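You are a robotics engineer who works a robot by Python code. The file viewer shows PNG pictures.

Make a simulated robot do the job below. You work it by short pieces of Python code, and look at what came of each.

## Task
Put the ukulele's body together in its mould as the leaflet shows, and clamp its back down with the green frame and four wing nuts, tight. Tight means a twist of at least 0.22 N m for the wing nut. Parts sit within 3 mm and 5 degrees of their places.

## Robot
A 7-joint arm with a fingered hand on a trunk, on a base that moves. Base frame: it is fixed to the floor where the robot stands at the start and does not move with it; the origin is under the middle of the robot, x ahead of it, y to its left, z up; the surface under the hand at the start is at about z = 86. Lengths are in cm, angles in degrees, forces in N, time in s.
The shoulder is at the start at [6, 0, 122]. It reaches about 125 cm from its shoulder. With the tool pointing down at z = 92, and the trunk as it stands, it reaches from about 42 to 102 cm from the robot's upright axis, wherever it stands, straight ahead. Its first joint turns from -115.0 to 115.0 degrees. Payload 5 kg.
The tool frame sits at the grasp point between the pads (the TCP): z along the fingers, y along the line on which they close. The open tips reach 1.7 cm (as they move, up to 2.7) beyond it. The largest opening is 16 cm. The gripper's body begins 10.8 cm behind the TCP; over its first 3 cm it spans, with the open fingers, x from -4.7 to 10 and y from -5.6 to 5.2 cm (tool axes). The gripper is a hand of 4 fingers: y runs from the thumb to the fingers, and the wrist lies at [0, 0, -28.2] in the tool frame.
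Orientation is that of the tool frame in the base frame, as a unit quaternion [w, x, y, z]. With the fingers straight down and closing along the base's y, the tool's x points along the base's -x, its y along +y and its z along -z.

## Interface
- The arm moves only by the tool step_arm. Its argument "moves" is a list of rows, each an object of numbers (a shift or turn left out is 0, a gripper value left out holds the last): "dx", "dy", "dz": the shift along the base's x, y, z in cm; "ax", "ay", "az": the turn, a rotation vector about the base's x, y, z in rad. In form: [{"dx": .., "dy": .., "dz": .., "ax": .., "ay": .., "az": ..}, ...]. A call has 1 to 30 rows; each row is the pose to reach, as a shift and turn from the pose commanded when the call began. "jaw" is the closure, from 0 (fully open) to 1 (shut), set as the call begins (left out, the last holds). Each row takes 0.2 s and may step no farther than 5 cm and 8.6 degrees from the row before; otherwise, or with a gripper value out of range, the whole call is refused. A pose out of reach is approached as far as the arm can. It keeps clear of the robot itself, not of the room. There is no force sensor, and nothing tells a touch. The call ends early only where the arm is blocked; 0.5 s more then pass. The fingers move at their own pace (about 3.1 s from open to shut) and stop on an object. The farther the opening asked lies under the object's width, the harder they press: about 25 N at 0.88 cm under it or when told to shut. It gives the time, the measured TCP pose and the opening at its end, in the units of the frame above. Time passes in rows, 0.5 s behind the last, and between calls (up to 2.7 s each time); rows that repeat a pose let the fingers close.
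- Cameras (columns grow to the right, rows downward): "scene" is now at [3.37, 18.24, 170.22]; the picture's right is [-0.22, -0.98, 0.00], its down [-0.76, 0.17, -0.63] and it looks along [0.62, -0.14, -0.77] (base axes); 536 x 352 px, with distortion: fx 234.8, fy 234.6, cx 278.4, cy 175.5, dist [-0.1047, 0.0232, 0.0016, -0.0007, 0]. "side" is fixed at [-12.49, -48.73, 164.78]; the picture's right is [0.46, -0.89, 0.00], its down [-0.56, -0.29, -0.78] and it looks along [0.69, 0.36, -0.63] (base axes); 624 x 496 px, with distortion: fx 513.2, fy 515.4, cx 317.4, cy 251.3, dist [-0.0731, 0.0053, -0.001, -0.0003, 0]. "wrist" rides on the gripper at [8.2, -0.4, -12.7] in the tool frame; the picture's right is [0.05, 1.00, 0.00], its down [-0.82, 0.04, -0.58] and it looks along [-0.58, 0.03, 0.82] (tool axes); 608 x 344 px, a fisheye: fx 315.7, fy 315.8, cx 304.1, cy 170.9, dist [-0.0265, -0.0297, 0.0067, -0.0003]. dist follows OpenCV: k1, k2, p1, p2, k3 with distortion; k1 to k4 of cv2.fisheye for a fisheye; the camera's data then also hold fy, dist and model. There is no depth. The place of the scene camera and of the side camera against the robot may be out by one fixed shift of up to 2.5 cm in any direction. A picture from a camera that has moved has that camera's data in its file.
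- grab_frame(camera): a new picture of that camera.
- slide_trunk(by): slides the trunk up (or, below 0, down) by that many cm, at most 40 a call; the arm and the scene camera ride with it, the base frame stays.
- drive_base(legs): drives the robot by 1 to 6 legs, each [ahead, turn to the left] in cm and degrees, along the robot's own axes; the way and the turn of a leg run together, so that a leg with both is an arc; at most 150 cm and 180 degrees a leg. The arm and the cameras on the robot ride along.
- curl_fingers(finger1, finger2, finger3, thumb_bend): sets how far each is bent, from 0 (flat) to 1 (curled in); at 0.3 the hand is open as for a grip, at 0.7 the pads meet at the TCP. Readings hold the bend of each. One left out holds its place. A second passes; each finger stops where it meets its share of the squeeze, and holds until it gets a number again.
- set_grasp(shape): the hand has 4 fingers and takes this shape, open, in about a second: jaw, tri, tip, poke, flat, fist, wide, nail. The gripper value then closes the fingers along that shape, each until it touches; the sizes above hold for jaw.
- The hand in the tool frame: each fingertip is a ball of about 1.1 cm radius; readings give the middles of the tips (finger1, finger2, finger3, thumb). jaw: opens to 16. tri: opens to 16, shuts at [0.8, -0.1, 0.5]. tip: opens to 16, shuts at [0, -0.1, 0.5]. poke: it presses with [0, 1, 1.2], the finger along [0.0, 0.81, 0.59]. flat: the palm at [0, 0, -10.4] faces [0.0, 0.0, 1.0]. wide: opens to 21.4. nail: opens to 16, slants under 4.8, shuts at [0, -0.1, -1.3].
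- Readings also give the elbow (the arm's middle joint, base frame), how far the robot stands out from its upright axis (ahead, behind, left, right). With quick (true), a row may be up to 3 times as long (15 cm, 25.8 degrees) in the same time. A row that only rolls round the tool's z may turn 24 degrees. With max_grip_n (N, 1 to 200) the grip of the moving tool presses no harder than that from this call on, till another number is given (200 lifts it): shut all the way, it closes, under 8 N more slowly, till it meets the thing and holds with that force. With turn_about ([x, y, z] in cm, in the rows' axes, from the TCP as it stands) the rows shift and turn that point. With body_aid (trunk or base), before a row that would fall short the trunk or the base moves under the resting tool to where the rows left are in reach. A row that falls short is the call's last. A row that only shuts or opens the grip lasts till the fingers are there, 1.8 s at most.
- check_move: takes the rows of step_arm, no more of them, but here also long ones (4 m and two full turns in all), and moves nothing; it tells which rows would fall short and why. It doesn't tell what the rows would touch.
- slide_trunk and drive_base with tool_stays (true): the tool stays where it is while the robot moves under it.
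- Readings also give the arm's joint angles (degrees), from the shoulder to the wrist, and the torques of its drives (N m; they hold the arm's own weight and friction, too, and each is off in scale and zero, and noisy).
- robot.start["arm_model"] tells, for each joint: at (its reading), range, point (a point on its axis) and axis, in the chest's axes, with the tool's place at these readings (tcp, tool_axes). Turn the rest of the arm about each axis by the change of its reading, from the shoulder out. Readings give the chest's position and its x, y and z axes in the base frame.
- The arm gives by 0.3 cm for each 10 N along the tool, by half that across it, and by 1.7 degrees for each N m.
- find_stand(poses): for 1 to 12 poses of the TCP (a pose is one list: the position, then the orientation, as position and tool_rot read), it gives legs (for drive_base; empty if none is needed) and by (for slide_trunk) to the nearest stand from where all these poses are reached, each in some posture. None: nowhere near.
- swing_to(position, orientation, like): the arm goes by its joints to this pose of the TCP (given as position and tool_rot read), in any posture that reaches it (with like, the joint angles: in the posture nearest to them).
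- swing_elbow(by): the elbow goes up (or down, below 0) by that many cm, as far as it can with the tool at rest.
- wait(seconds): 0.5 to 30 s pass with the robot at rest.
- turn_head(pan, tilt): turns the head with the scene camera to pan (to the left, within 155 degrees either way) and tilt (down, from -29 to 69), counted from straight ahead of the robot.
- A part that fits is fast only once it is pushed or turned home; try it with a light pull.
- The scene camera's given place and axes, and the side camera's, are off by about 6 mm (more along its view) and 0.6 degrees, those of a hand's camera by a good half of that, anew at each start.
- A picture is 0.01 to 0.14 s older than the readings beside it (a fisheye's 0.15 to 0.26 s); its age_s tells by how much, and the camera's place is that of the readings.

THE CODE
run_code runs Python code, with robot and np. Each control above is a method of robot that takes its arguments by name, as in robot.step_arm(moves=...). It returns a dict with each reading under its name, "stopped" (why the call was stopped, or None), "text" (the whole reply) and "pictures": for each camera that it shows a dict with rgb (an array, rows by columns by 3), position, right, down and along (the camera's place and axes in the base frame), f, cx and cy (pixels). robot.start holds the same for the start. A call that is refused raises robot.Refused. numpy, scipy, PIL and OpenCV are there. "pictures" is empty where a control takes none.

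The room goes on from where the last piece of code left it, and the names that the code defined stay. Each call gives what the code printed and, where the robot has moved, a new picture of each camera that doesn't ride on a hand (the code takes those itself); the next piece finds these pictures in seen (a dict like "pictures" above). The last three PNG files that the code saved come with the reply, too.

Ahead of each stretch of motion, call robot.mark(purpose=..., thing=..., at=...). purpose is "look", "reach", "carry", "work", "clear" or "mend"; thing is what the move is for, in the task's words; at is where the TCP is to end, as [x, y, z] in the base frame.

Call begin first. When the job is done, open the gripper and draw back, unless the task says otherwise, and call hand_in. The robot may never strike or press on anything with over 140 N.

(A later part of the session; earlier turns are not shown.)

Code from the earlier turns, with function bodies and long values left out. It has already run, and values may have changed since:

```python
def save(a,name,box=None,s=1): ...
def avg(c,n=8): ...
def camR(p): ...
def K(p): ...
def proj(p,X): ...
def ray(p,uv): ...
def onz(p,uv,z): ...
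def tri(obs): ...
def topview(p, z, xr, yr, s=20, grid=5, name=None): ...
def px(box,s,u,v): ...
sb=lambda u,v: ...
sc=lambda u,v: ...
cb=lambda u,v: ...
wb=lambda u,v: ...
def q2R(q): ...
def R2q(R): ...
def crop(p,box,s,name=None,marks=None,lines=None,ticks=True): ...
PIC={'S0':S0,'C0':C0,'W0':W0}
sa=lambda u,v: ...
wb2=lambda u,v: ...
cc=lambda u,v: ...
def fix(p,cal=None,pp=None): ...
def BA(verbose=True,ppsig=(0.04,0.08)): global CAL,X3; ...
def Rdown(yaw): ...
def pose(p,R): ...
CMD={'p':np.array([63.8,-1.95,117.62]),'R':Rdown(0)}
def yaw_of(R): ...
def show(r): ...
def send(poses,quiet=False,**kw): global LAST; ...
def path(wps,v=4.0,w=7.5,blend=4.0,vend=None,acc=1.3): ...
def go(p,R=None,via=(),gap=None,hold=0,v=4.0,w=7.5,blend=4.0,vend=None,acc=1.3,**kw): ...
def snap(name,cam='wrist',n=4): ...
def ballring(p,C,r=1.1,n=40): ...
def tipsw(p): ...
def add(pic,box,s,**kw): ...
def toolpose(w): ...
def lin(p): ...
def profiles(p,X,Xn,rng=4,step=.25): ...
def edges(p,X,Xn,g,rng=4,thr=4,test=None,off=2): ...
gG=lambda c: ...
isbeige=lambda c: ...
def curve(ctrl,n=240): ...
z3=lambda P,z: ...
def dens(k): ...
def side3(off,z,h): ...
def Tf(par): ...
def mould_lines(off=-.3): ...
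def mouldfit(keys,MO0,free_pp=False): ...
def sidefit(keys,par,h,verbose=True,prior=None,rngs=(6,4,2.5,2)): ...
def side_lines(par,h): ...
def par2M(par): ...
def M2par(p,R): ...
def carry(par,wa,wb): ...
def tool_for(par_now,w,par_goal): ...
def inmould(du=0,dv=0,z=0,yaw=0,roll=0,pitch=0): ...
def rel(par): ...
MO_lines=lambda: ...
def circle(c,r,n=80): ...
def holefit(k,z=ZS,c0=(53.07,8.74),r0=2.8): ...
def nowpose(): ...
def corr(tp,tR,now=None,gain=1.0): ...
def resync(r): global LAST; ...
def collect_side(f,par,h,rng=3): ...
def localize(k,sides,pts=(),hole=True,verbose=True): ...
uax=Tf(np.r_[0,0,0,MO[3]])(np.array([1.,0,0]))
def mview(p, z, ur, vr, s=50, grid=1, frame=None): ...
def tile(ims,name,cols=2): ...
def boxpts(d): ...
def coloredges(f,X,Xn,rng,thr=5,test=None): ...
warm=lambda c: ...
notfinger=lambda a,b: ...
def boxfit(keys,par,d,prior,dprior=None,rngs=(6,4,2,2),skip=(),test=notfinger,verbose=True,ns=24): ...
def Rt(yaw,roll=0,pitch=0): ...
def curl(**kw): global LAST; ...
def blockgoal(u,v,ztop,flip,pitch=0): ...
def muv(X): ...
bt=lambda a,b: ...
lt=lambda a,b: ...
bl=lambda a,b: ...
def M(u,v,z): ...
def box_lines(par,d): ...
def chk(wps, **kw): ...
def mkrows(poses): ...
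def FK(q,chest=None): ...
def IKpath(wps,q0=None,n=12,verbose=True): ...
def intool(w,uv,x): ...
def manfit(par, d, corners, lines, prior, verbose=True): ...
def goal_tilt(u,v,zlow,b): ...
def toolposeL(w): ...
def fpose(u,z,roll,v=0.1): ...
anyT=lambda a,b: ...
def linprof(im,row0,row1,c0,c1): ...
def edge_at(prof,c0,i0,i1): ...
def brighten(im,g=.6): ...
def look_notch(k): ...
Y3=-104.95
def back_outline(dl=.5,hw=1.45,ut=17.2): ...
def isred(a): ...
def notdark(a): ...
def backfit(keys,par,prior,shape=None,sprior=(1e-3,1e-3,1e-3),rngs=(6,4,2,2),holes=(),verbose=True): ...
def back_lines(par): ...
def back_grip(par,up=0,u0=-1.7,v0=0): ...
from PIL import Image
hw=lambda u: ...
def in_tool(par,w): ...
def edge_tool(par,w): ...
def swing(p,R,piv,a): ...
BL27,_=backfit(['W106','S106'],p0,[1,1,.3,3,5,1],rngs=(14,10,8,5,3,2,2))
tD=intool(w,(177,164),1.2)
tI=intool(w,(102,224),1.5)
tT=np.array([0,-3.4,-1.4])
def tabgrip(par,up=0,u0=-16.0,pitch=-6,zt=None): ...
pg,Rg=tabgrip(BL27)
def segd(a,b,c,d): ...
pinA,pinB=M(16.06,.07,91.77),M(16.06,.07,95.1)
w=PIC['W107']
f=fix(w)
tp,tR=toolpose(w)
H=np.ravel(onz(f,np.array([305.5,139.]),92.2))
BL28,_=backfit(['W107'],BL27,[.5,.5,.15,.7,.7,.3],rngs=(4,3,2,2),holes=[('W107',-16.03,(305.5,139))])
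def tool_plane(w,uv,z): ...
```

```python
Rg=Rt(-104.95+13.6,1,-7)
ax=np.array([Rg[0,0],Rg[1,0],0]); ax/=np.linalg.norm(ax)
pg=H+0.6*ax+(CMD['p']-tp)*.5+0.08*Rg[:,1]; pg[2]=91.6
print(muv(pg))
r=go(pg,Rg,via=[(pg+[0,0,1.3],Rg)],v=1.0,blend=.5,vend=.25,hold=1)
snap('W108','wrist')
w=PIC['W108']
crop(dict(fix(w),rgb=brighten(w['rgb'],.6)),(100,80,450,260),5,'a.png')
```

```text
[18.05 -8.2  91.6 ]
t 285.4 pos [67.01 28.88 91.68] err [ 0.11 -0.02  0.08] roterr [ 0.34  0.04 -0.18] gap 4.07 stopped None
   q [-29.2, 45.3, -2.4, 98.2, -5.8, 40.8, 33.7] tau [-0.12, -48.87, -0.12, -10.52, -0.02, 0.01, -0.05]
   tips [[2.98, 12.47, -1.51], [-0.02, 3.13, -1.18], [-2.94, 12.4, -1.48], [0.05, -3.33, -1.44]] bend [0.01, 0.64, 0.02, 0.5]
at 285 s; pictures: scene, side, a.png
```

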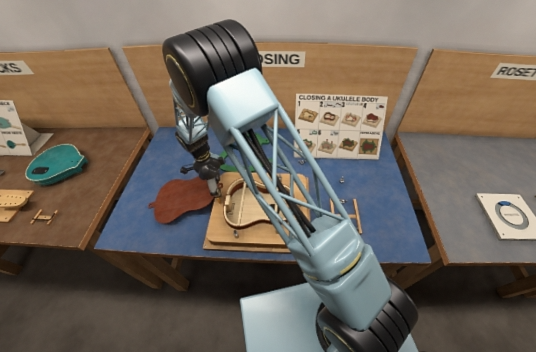

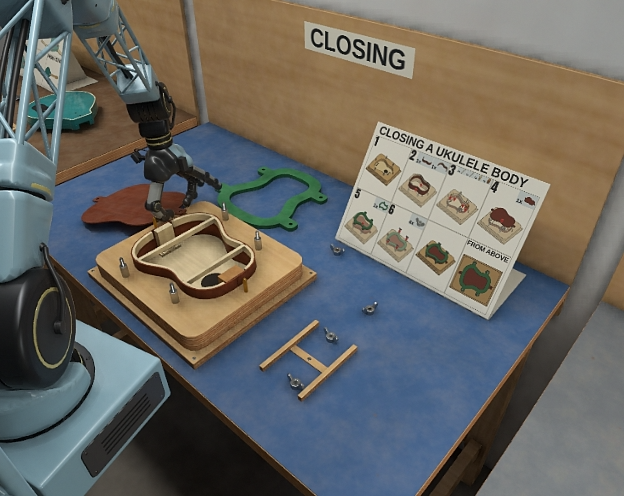

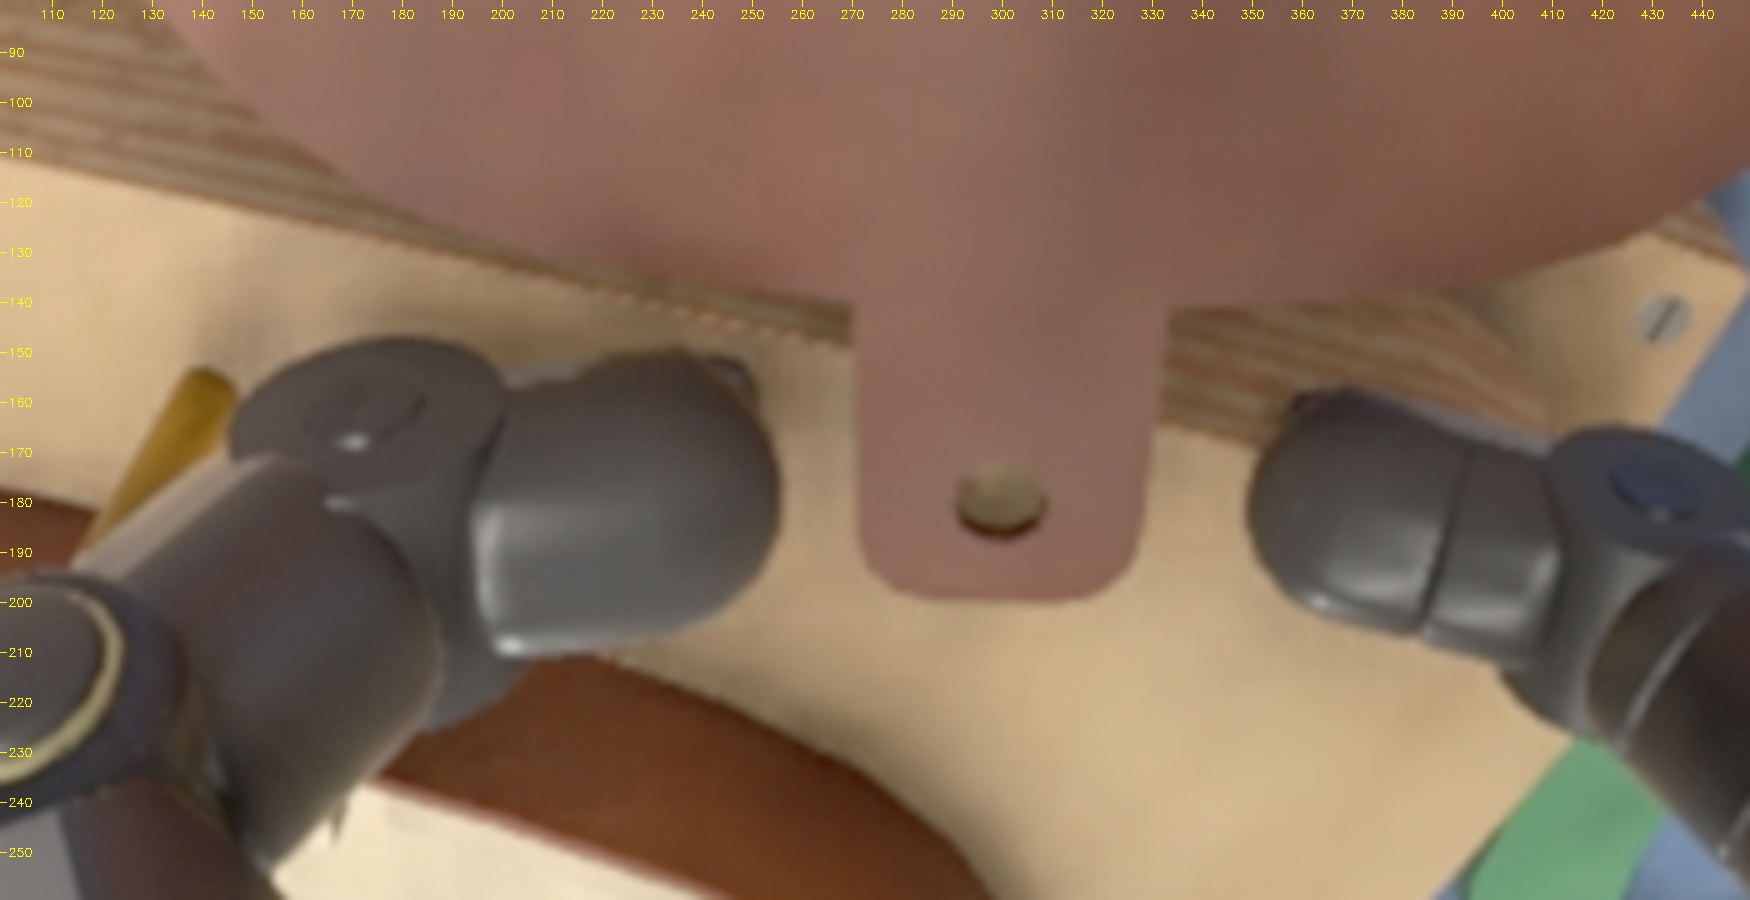

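```python
r=send([(CMD['p'],CMD['R'])]*2,jaw=1.0,max_grip_n=22)
snap('W109','wrist')
robot.mark(purpose='carry',thing='back',at=[float(x) for x in M(-15.4,0,94.1)])
r=go(CMD['p']+[0,0,2.5]+.5*ax,None,v=.8,acc=.4,hold=2)
snap('W110','wrist'); snap('S110','side')
a=[crop(dict(fix(PIC[k]),rgb=brighten(PIC[k]['rgb'],.6)),(200,110,400,230),4) for k in ('W109','W110')]
Image.fromarray(np.hstack(a)).save('a.png')
crop(fix(PIC['S110']),(60,150,230,260),8,'b.png')
```

```text
t 286.3 pos [66.97 28.89 91.64] err [ 0.07 -0.01  0.04] roterr [ 0.18  0.05 -0.01] gap 2.75 stopped None
   q [-29.2, 45.4, -2.3, 98.2, -5.8, 40.9, 33.7] tau [1.17, -49.35, -0.09, -11.12, -0.18, -0.07, 0.11]
   tips [[2.98, 12.47, -1.51], [0.04, 2.18, -1.18], [-2.94, 12.4, -1.48], [0.0, -2.72, -1.33]] bend [0.01, 0.7, 0.02, 0.54]
t 288.7 pos [66.95 29.45 94.13] err [0.04 0.05 0.03] roterr [0.1  0.14 0.06] gap 1.64 stopped None
   q [-29.5, 43.5, -2.3, 97.8, -5.7, 43.2, 33.8] tau [0.11, -51.6, 0.08, -12.3, -0.15, 0.05, 0.07]
   tips [[2.96, 10.3, 0.01], [0.03, 1.92, -1.09], [-3.04, 10.54, 0.03], [0.0, -2.41, -1.34]] bend [0.2, 0.71, 0.18, 0.55]
at 289 s; pictures: scene, side, a.png, b.png
```

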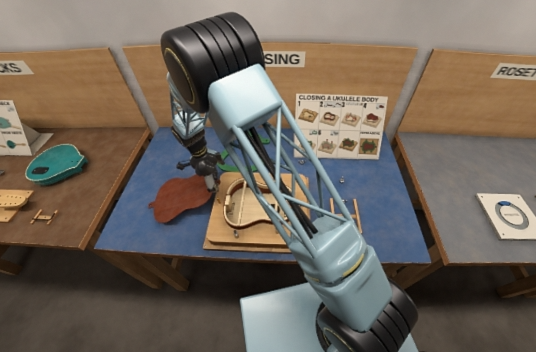

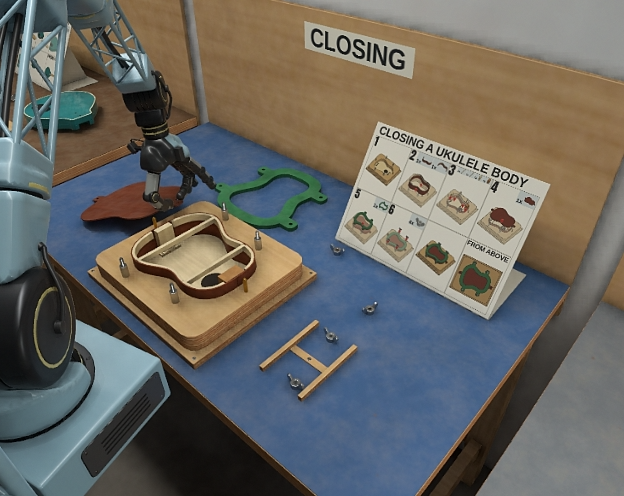

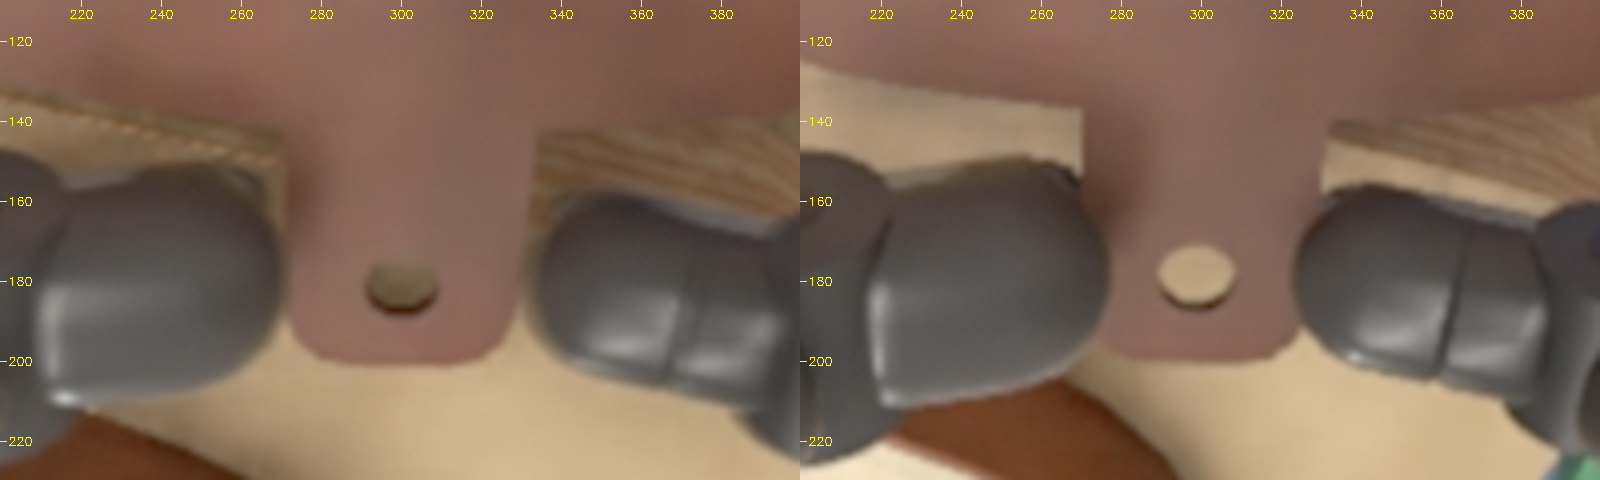

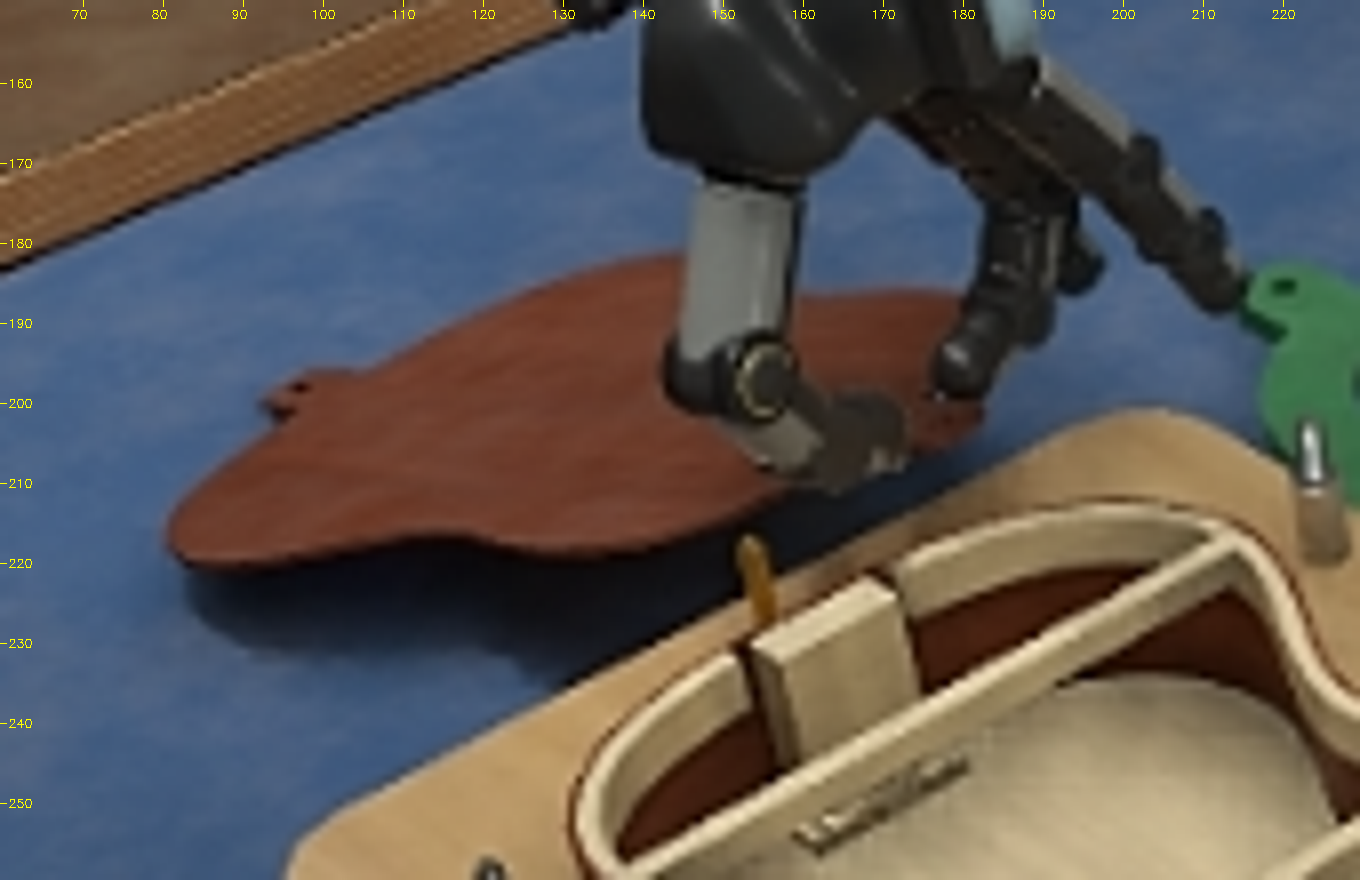

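```python
def hinge(u,v,z,yaw,th): return M(u,v,z),Rt(Y3+yaw,0,-th)
wps=[hinge(18.2,-7.0,96.8,12,14),hinge(16.5,-2.5,98.5,4.3,18),hinge(12.5,0,98.9,0,19),hinge(7.5,0,98.9,0,19),hinge(3.0,0,98.9,0,13.5)]
r=go(*wps[-1],via=wps[:-1],v=1.6,w=5,blend=1.5,acc=.5,vend=.4,hold=2)
snap('W111','wrist'); snap('S111','side'); snap('C111','scene')
crop(dict(fix(PIC['W111']),rgb=brighten(PIC['W111']['rgb'],.7)),(0,0,608,344),2,'a.png')
crop(fix(PIC['S111']),(70,160,300,330),7,'b.png')
```

```text
t 292.8 pos [55.07 16.6  98.81] err [-0.03  0.13 -0.09] roterr [-0.1   0.03 -0.11] gap 1.6 stopped None
   q [-33.4, 29.8, -11.2, 119.5, -7.8, 40.0, 45.0] tau [-0.04, -37.27, -0.58, -10.45, -0.24, 0.31, -0.04]
   tips [[2.94, 9.51, 0.43], [0.03, 1.92, -1.09], [-3.1, 9.53, 0.42], [0.0, -2.41, -1.34]] bend [0.27, 0.71, 0.27, 0.55]
at 293 s; pictures: scene, side, a.png, b.png
```

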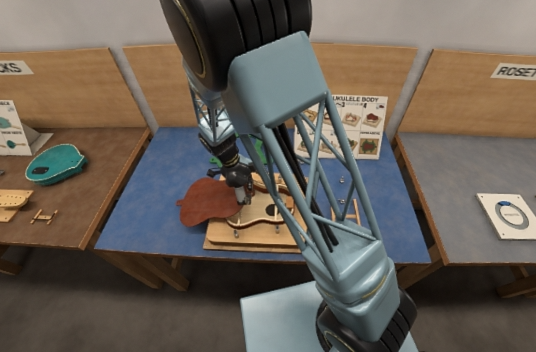

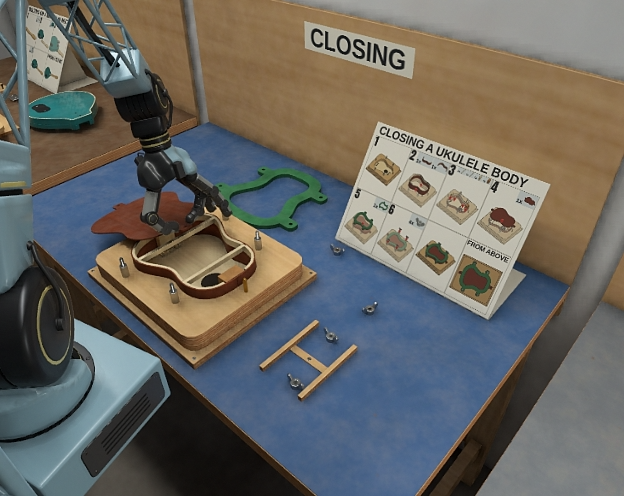

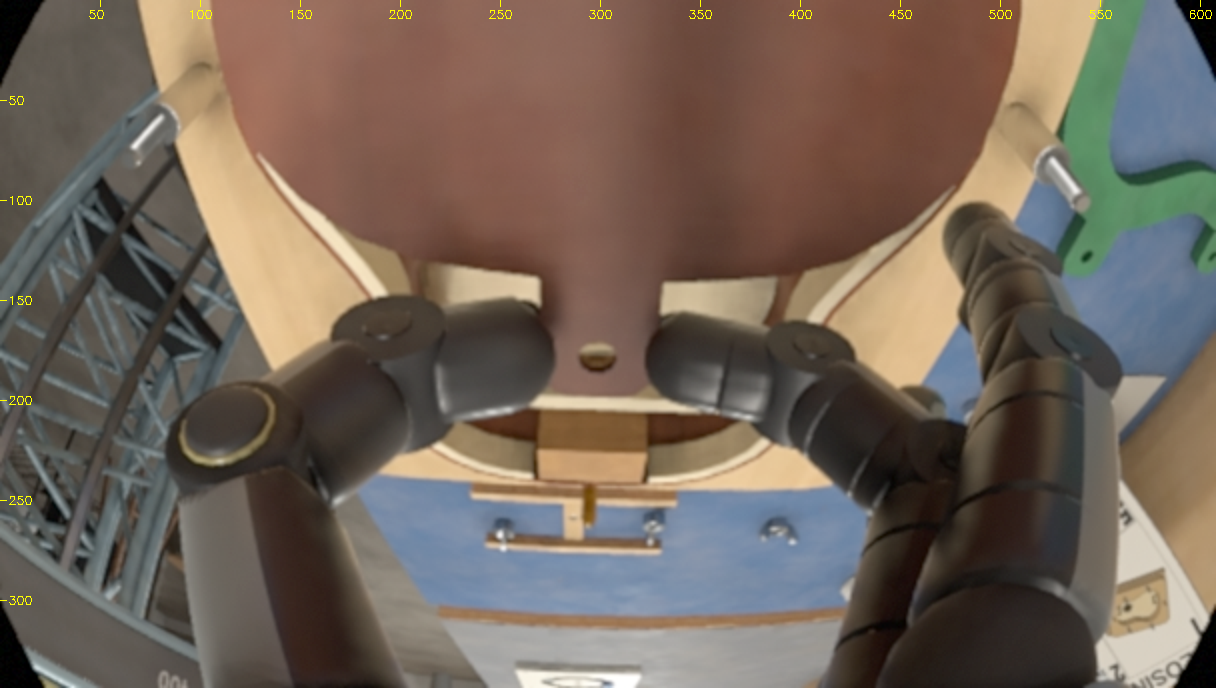

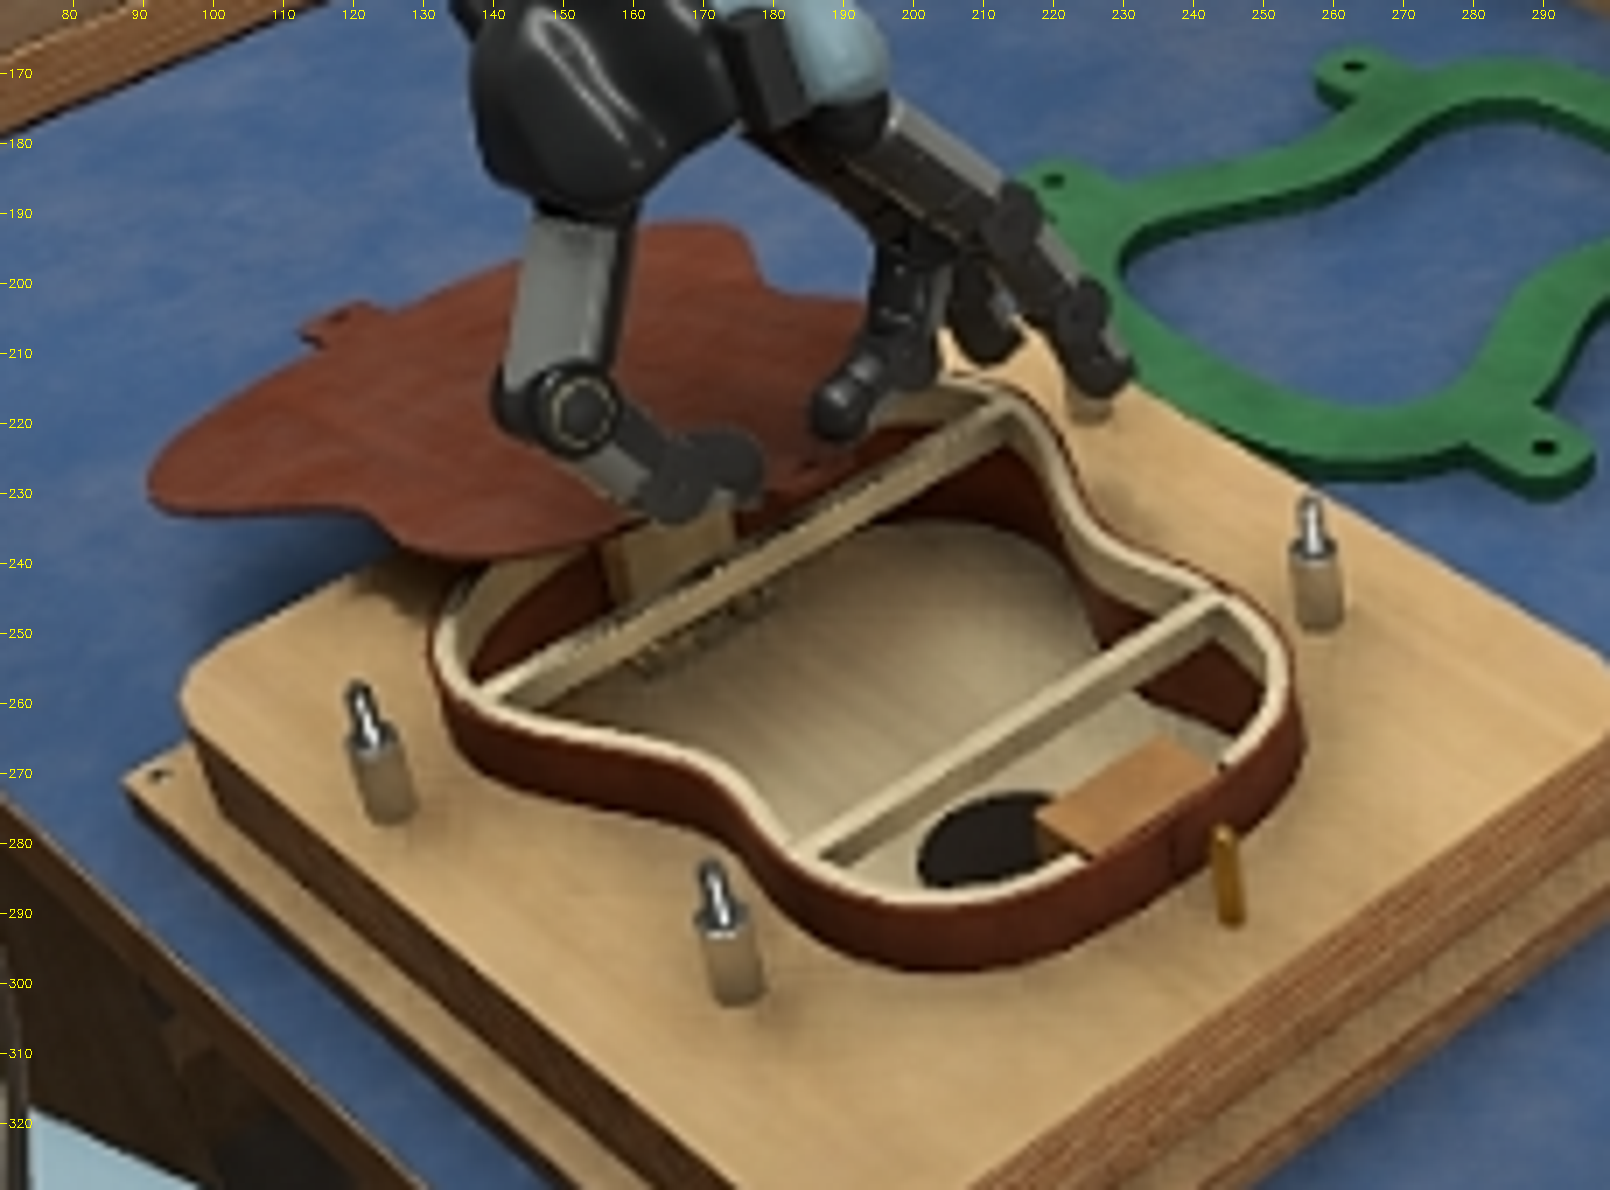

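```python
def hingepar(uh,vh,zh,yaw,th,roll=0,u0=-15.3):
    par=np.array([0,0,0,75.05+yaw,roll,th],float); par[:3]=M(uh,vh,zh)-Tf(par)(np.array([u0,0,0.])); return par
def report(par):
    for u in (-16.03,16.03): print('  hole',u,muv(Tf(par)(np.array([u,0,0.]))).round(2))
    p,R=par2M(par); print('  tail pin top in plate',(R.T@(M(16.06,.07,95.35)-p)).round(2),' neck pin',(R.T@(M(-16.02,-.02,95.35)-p)).round(2))
p0=hingepar(3,0,99.2,0,15.5)
B1,_=backfit(['W111','S111'],p0,[.5,.5,.3,3,3,2],rngs=(10,6,4,3,2,2),holes=[('W111',-16.03,(299,178))]); report(B1)
crop(dict(fix(PIC['W111']),rgb=brighten(PIC['W111']['rgb'],.7)),(0,0,608,344),2,'a.png',lines=back_lines(B1),marks=[M(-16.02,-.02,95.35),M(6.99,-13.93,96.53),M(7.11,13.92,96.53)])
crop(fix(PIC['S111']),(80,175,220,265),12,'b.png',lines=back_lines(B1))
crop(fix(PIC['C111']),(165,160,305,250),12,'c.png',lines=back_lines(B1))
```

```text
[18.03  0.18  3.49 -0.27  0.25 15.58] [ 0.6   1.42 17.25] [('W111', 38, 0.5), ('S111', 127, 0.24)]
  hole -16.03 [ 2.59  0.25 99.57]
  hole 16.03 [33.47  0.11 90.96]
  tail pin top in plate [-1.92 -0.12 -0.44]  neck pin [-32.82  -0.4   -9.06]
at 293 s; pictures: a.png, b.png, c.png
```

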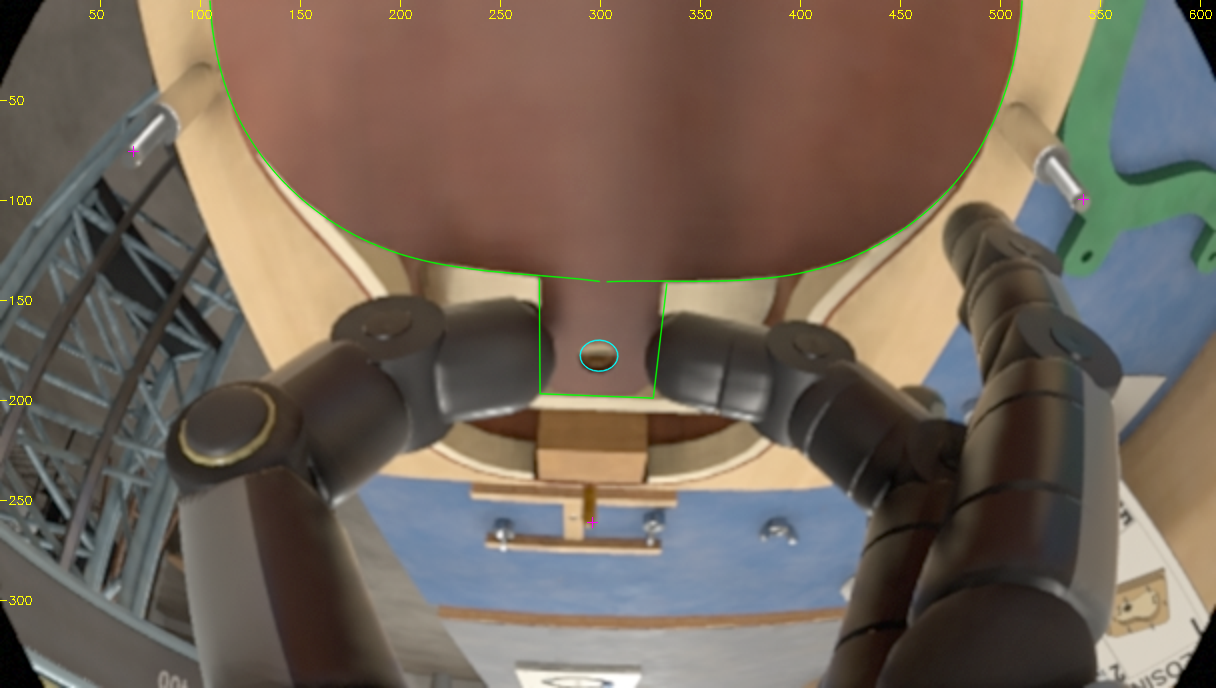

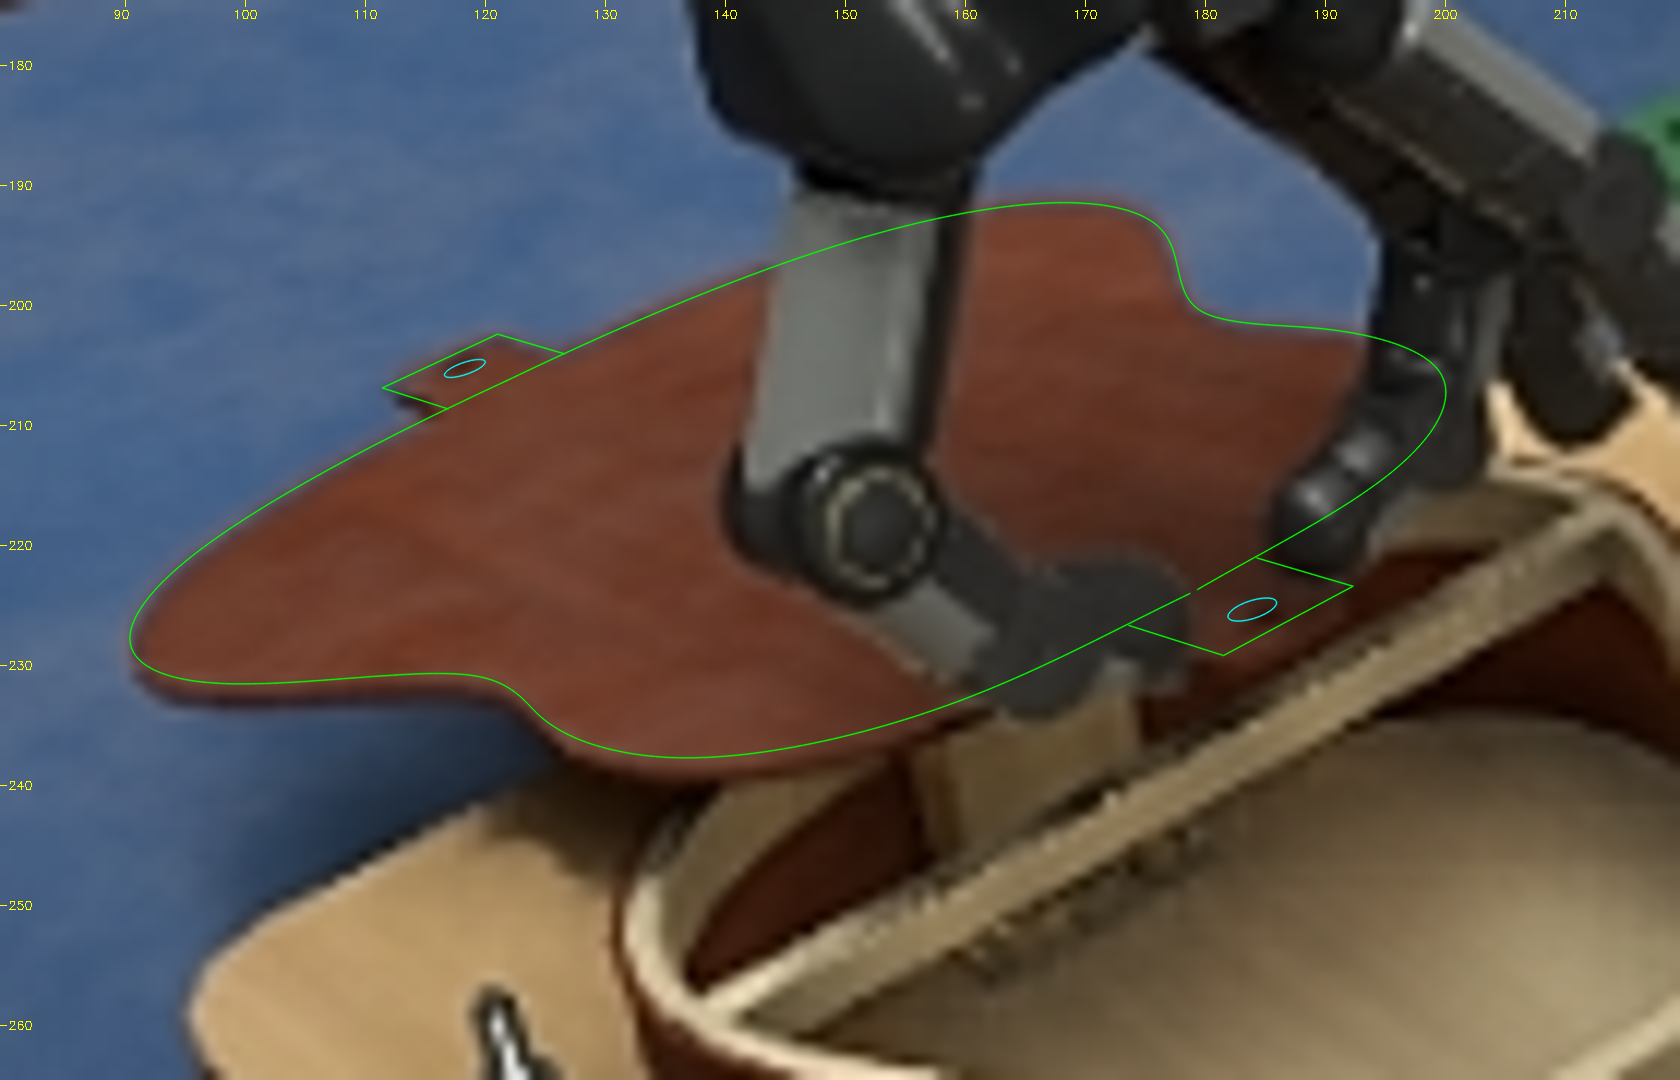

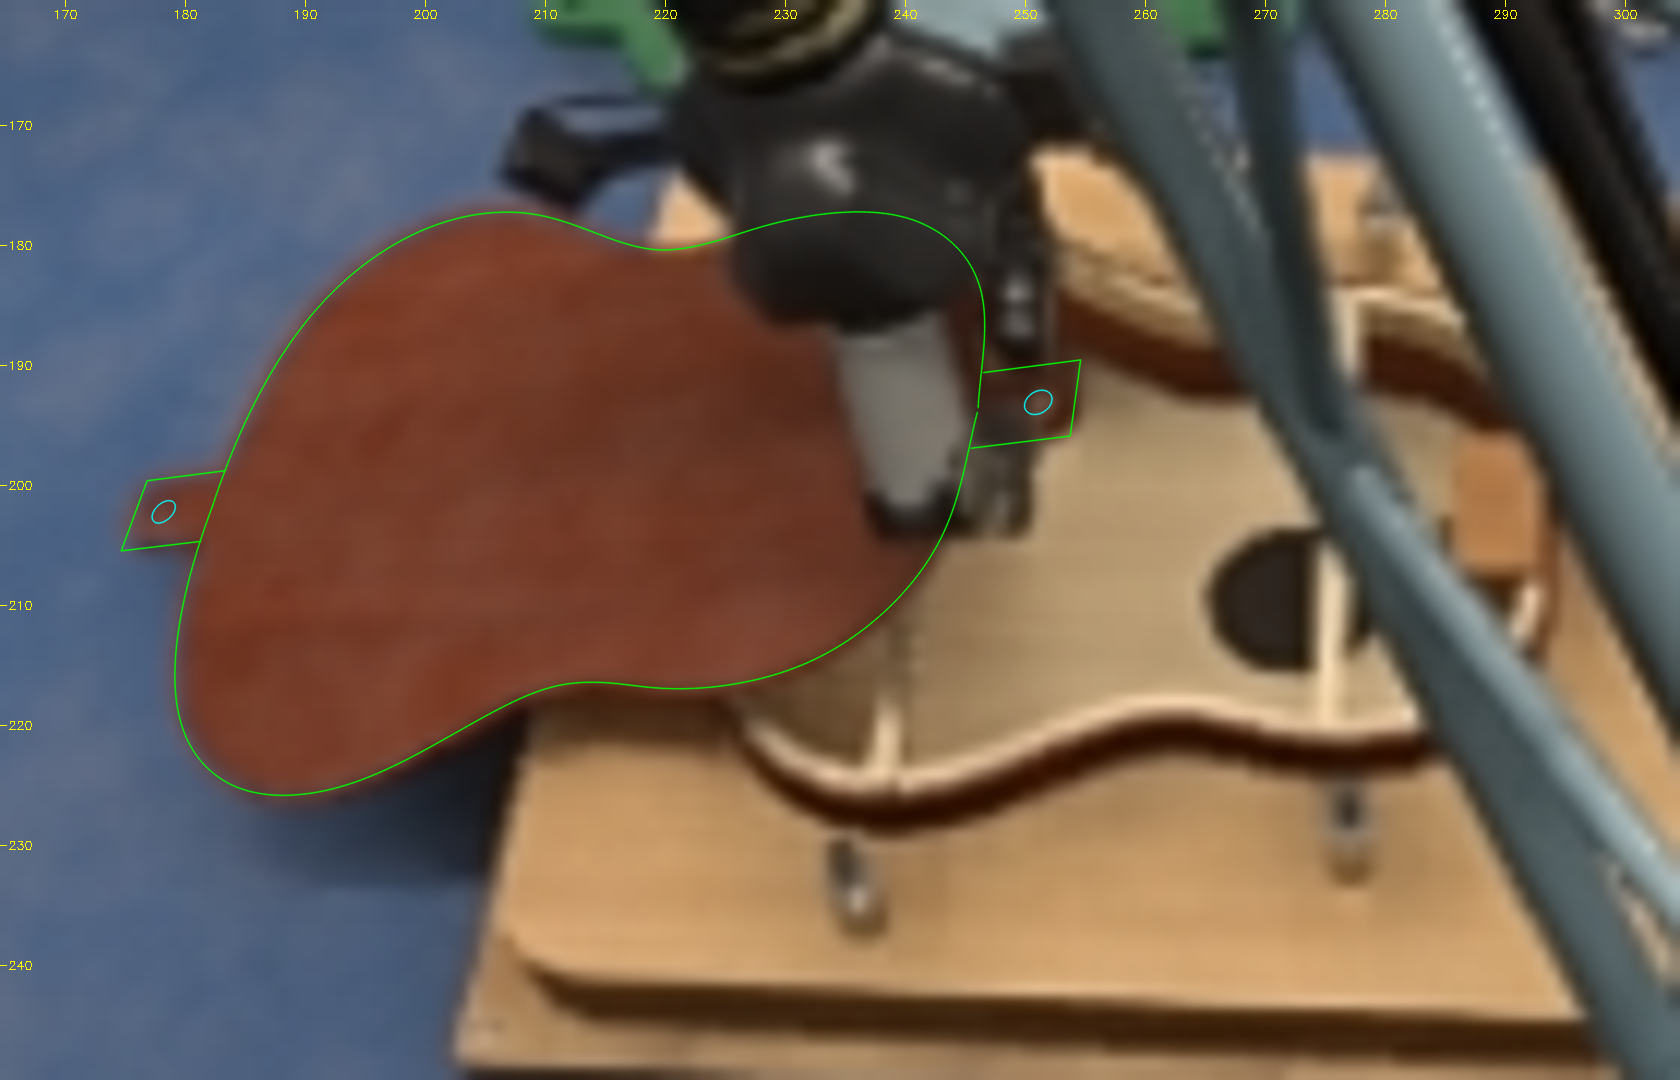

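```python
wps=[hinge(-4,-.15,98.9,0,9.5),hinge(-12.6,-.2,98.9,0,6.0)]
r=go(*wps[-1],via=wps[:-1],v=1.5,w=5,blend=1.5,acc=.5,vend=.4,hold=2)
snap('W112','wrist'); snap('S112','side'); snap('C112','scene')
p0=hingepar(-12.4,0,99.4,0,7.7)
B2,_=backfit(['W112','S112'],p0,[.5,.5,.3,3,3,2],rngs=(8,6,4,3,2,2),holes=[('W112',-16.03,(299,178))]); report(B2)
crop(dict(fix(PIC['W112']),rgb=brighten(PIC['W112']['rgb'],.7)),(0,0,608,344),2,'a.png',lines=back_lines(B2),marks=[M(-16.02,-.02,95.35),M(-16.02,-.02,91.77),M(-7.43,-11.45,96.53),M(-7.56,11.42,96.53)])
crop(fix(PIC['S112']),(110,190,280,300),10,'b.png',lines=back_lines(B2),marks=[M(16.06,.07,95.35)])
crop(fix(PIC['C112']),(190,160,330,250),12,'c.png',lines=back_lines(B2),marks=[M(16.06,.07,95.35)])
```

```text
t 296.2 pos [51.23  1.48 98.82] err [-0.04  0.13 -0.08] roterr [0.14 0.19 0.22] gap 1.6 stopped None
   q [-13.4, 22.2, -9.5, 132.9, -4.1, 27.6, 23.3] tau [0.05, -31.09, -0.9, -9.84, 0.02, 0.0, -0.12]
   tips [[2.94, 9.51, 0.43], [0.03, 1.92, -1.09], [-3.1, 9.53, 0.42], [0.0, -2.41, -1.34]] bend [0.27, 0.71, 0.27, 0.55]
[3.02 0.19 5.57 0.32 0.1  8.16] [ 0.6   1.42 17.25] [('W112', 59, 0.37), ('S112', 93, 0.37)]
  hole -16.03 [-12.85   0.1   99.62]
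  hole 16.03 [18.89  0.28 95.07]
  tail pin top in plate [13.19 -0.19 -0.12]  neck pin [-18.56  -0.11  -4.67]
at 296 s; pictures: scene, side, a.png, b.png, c.png
```

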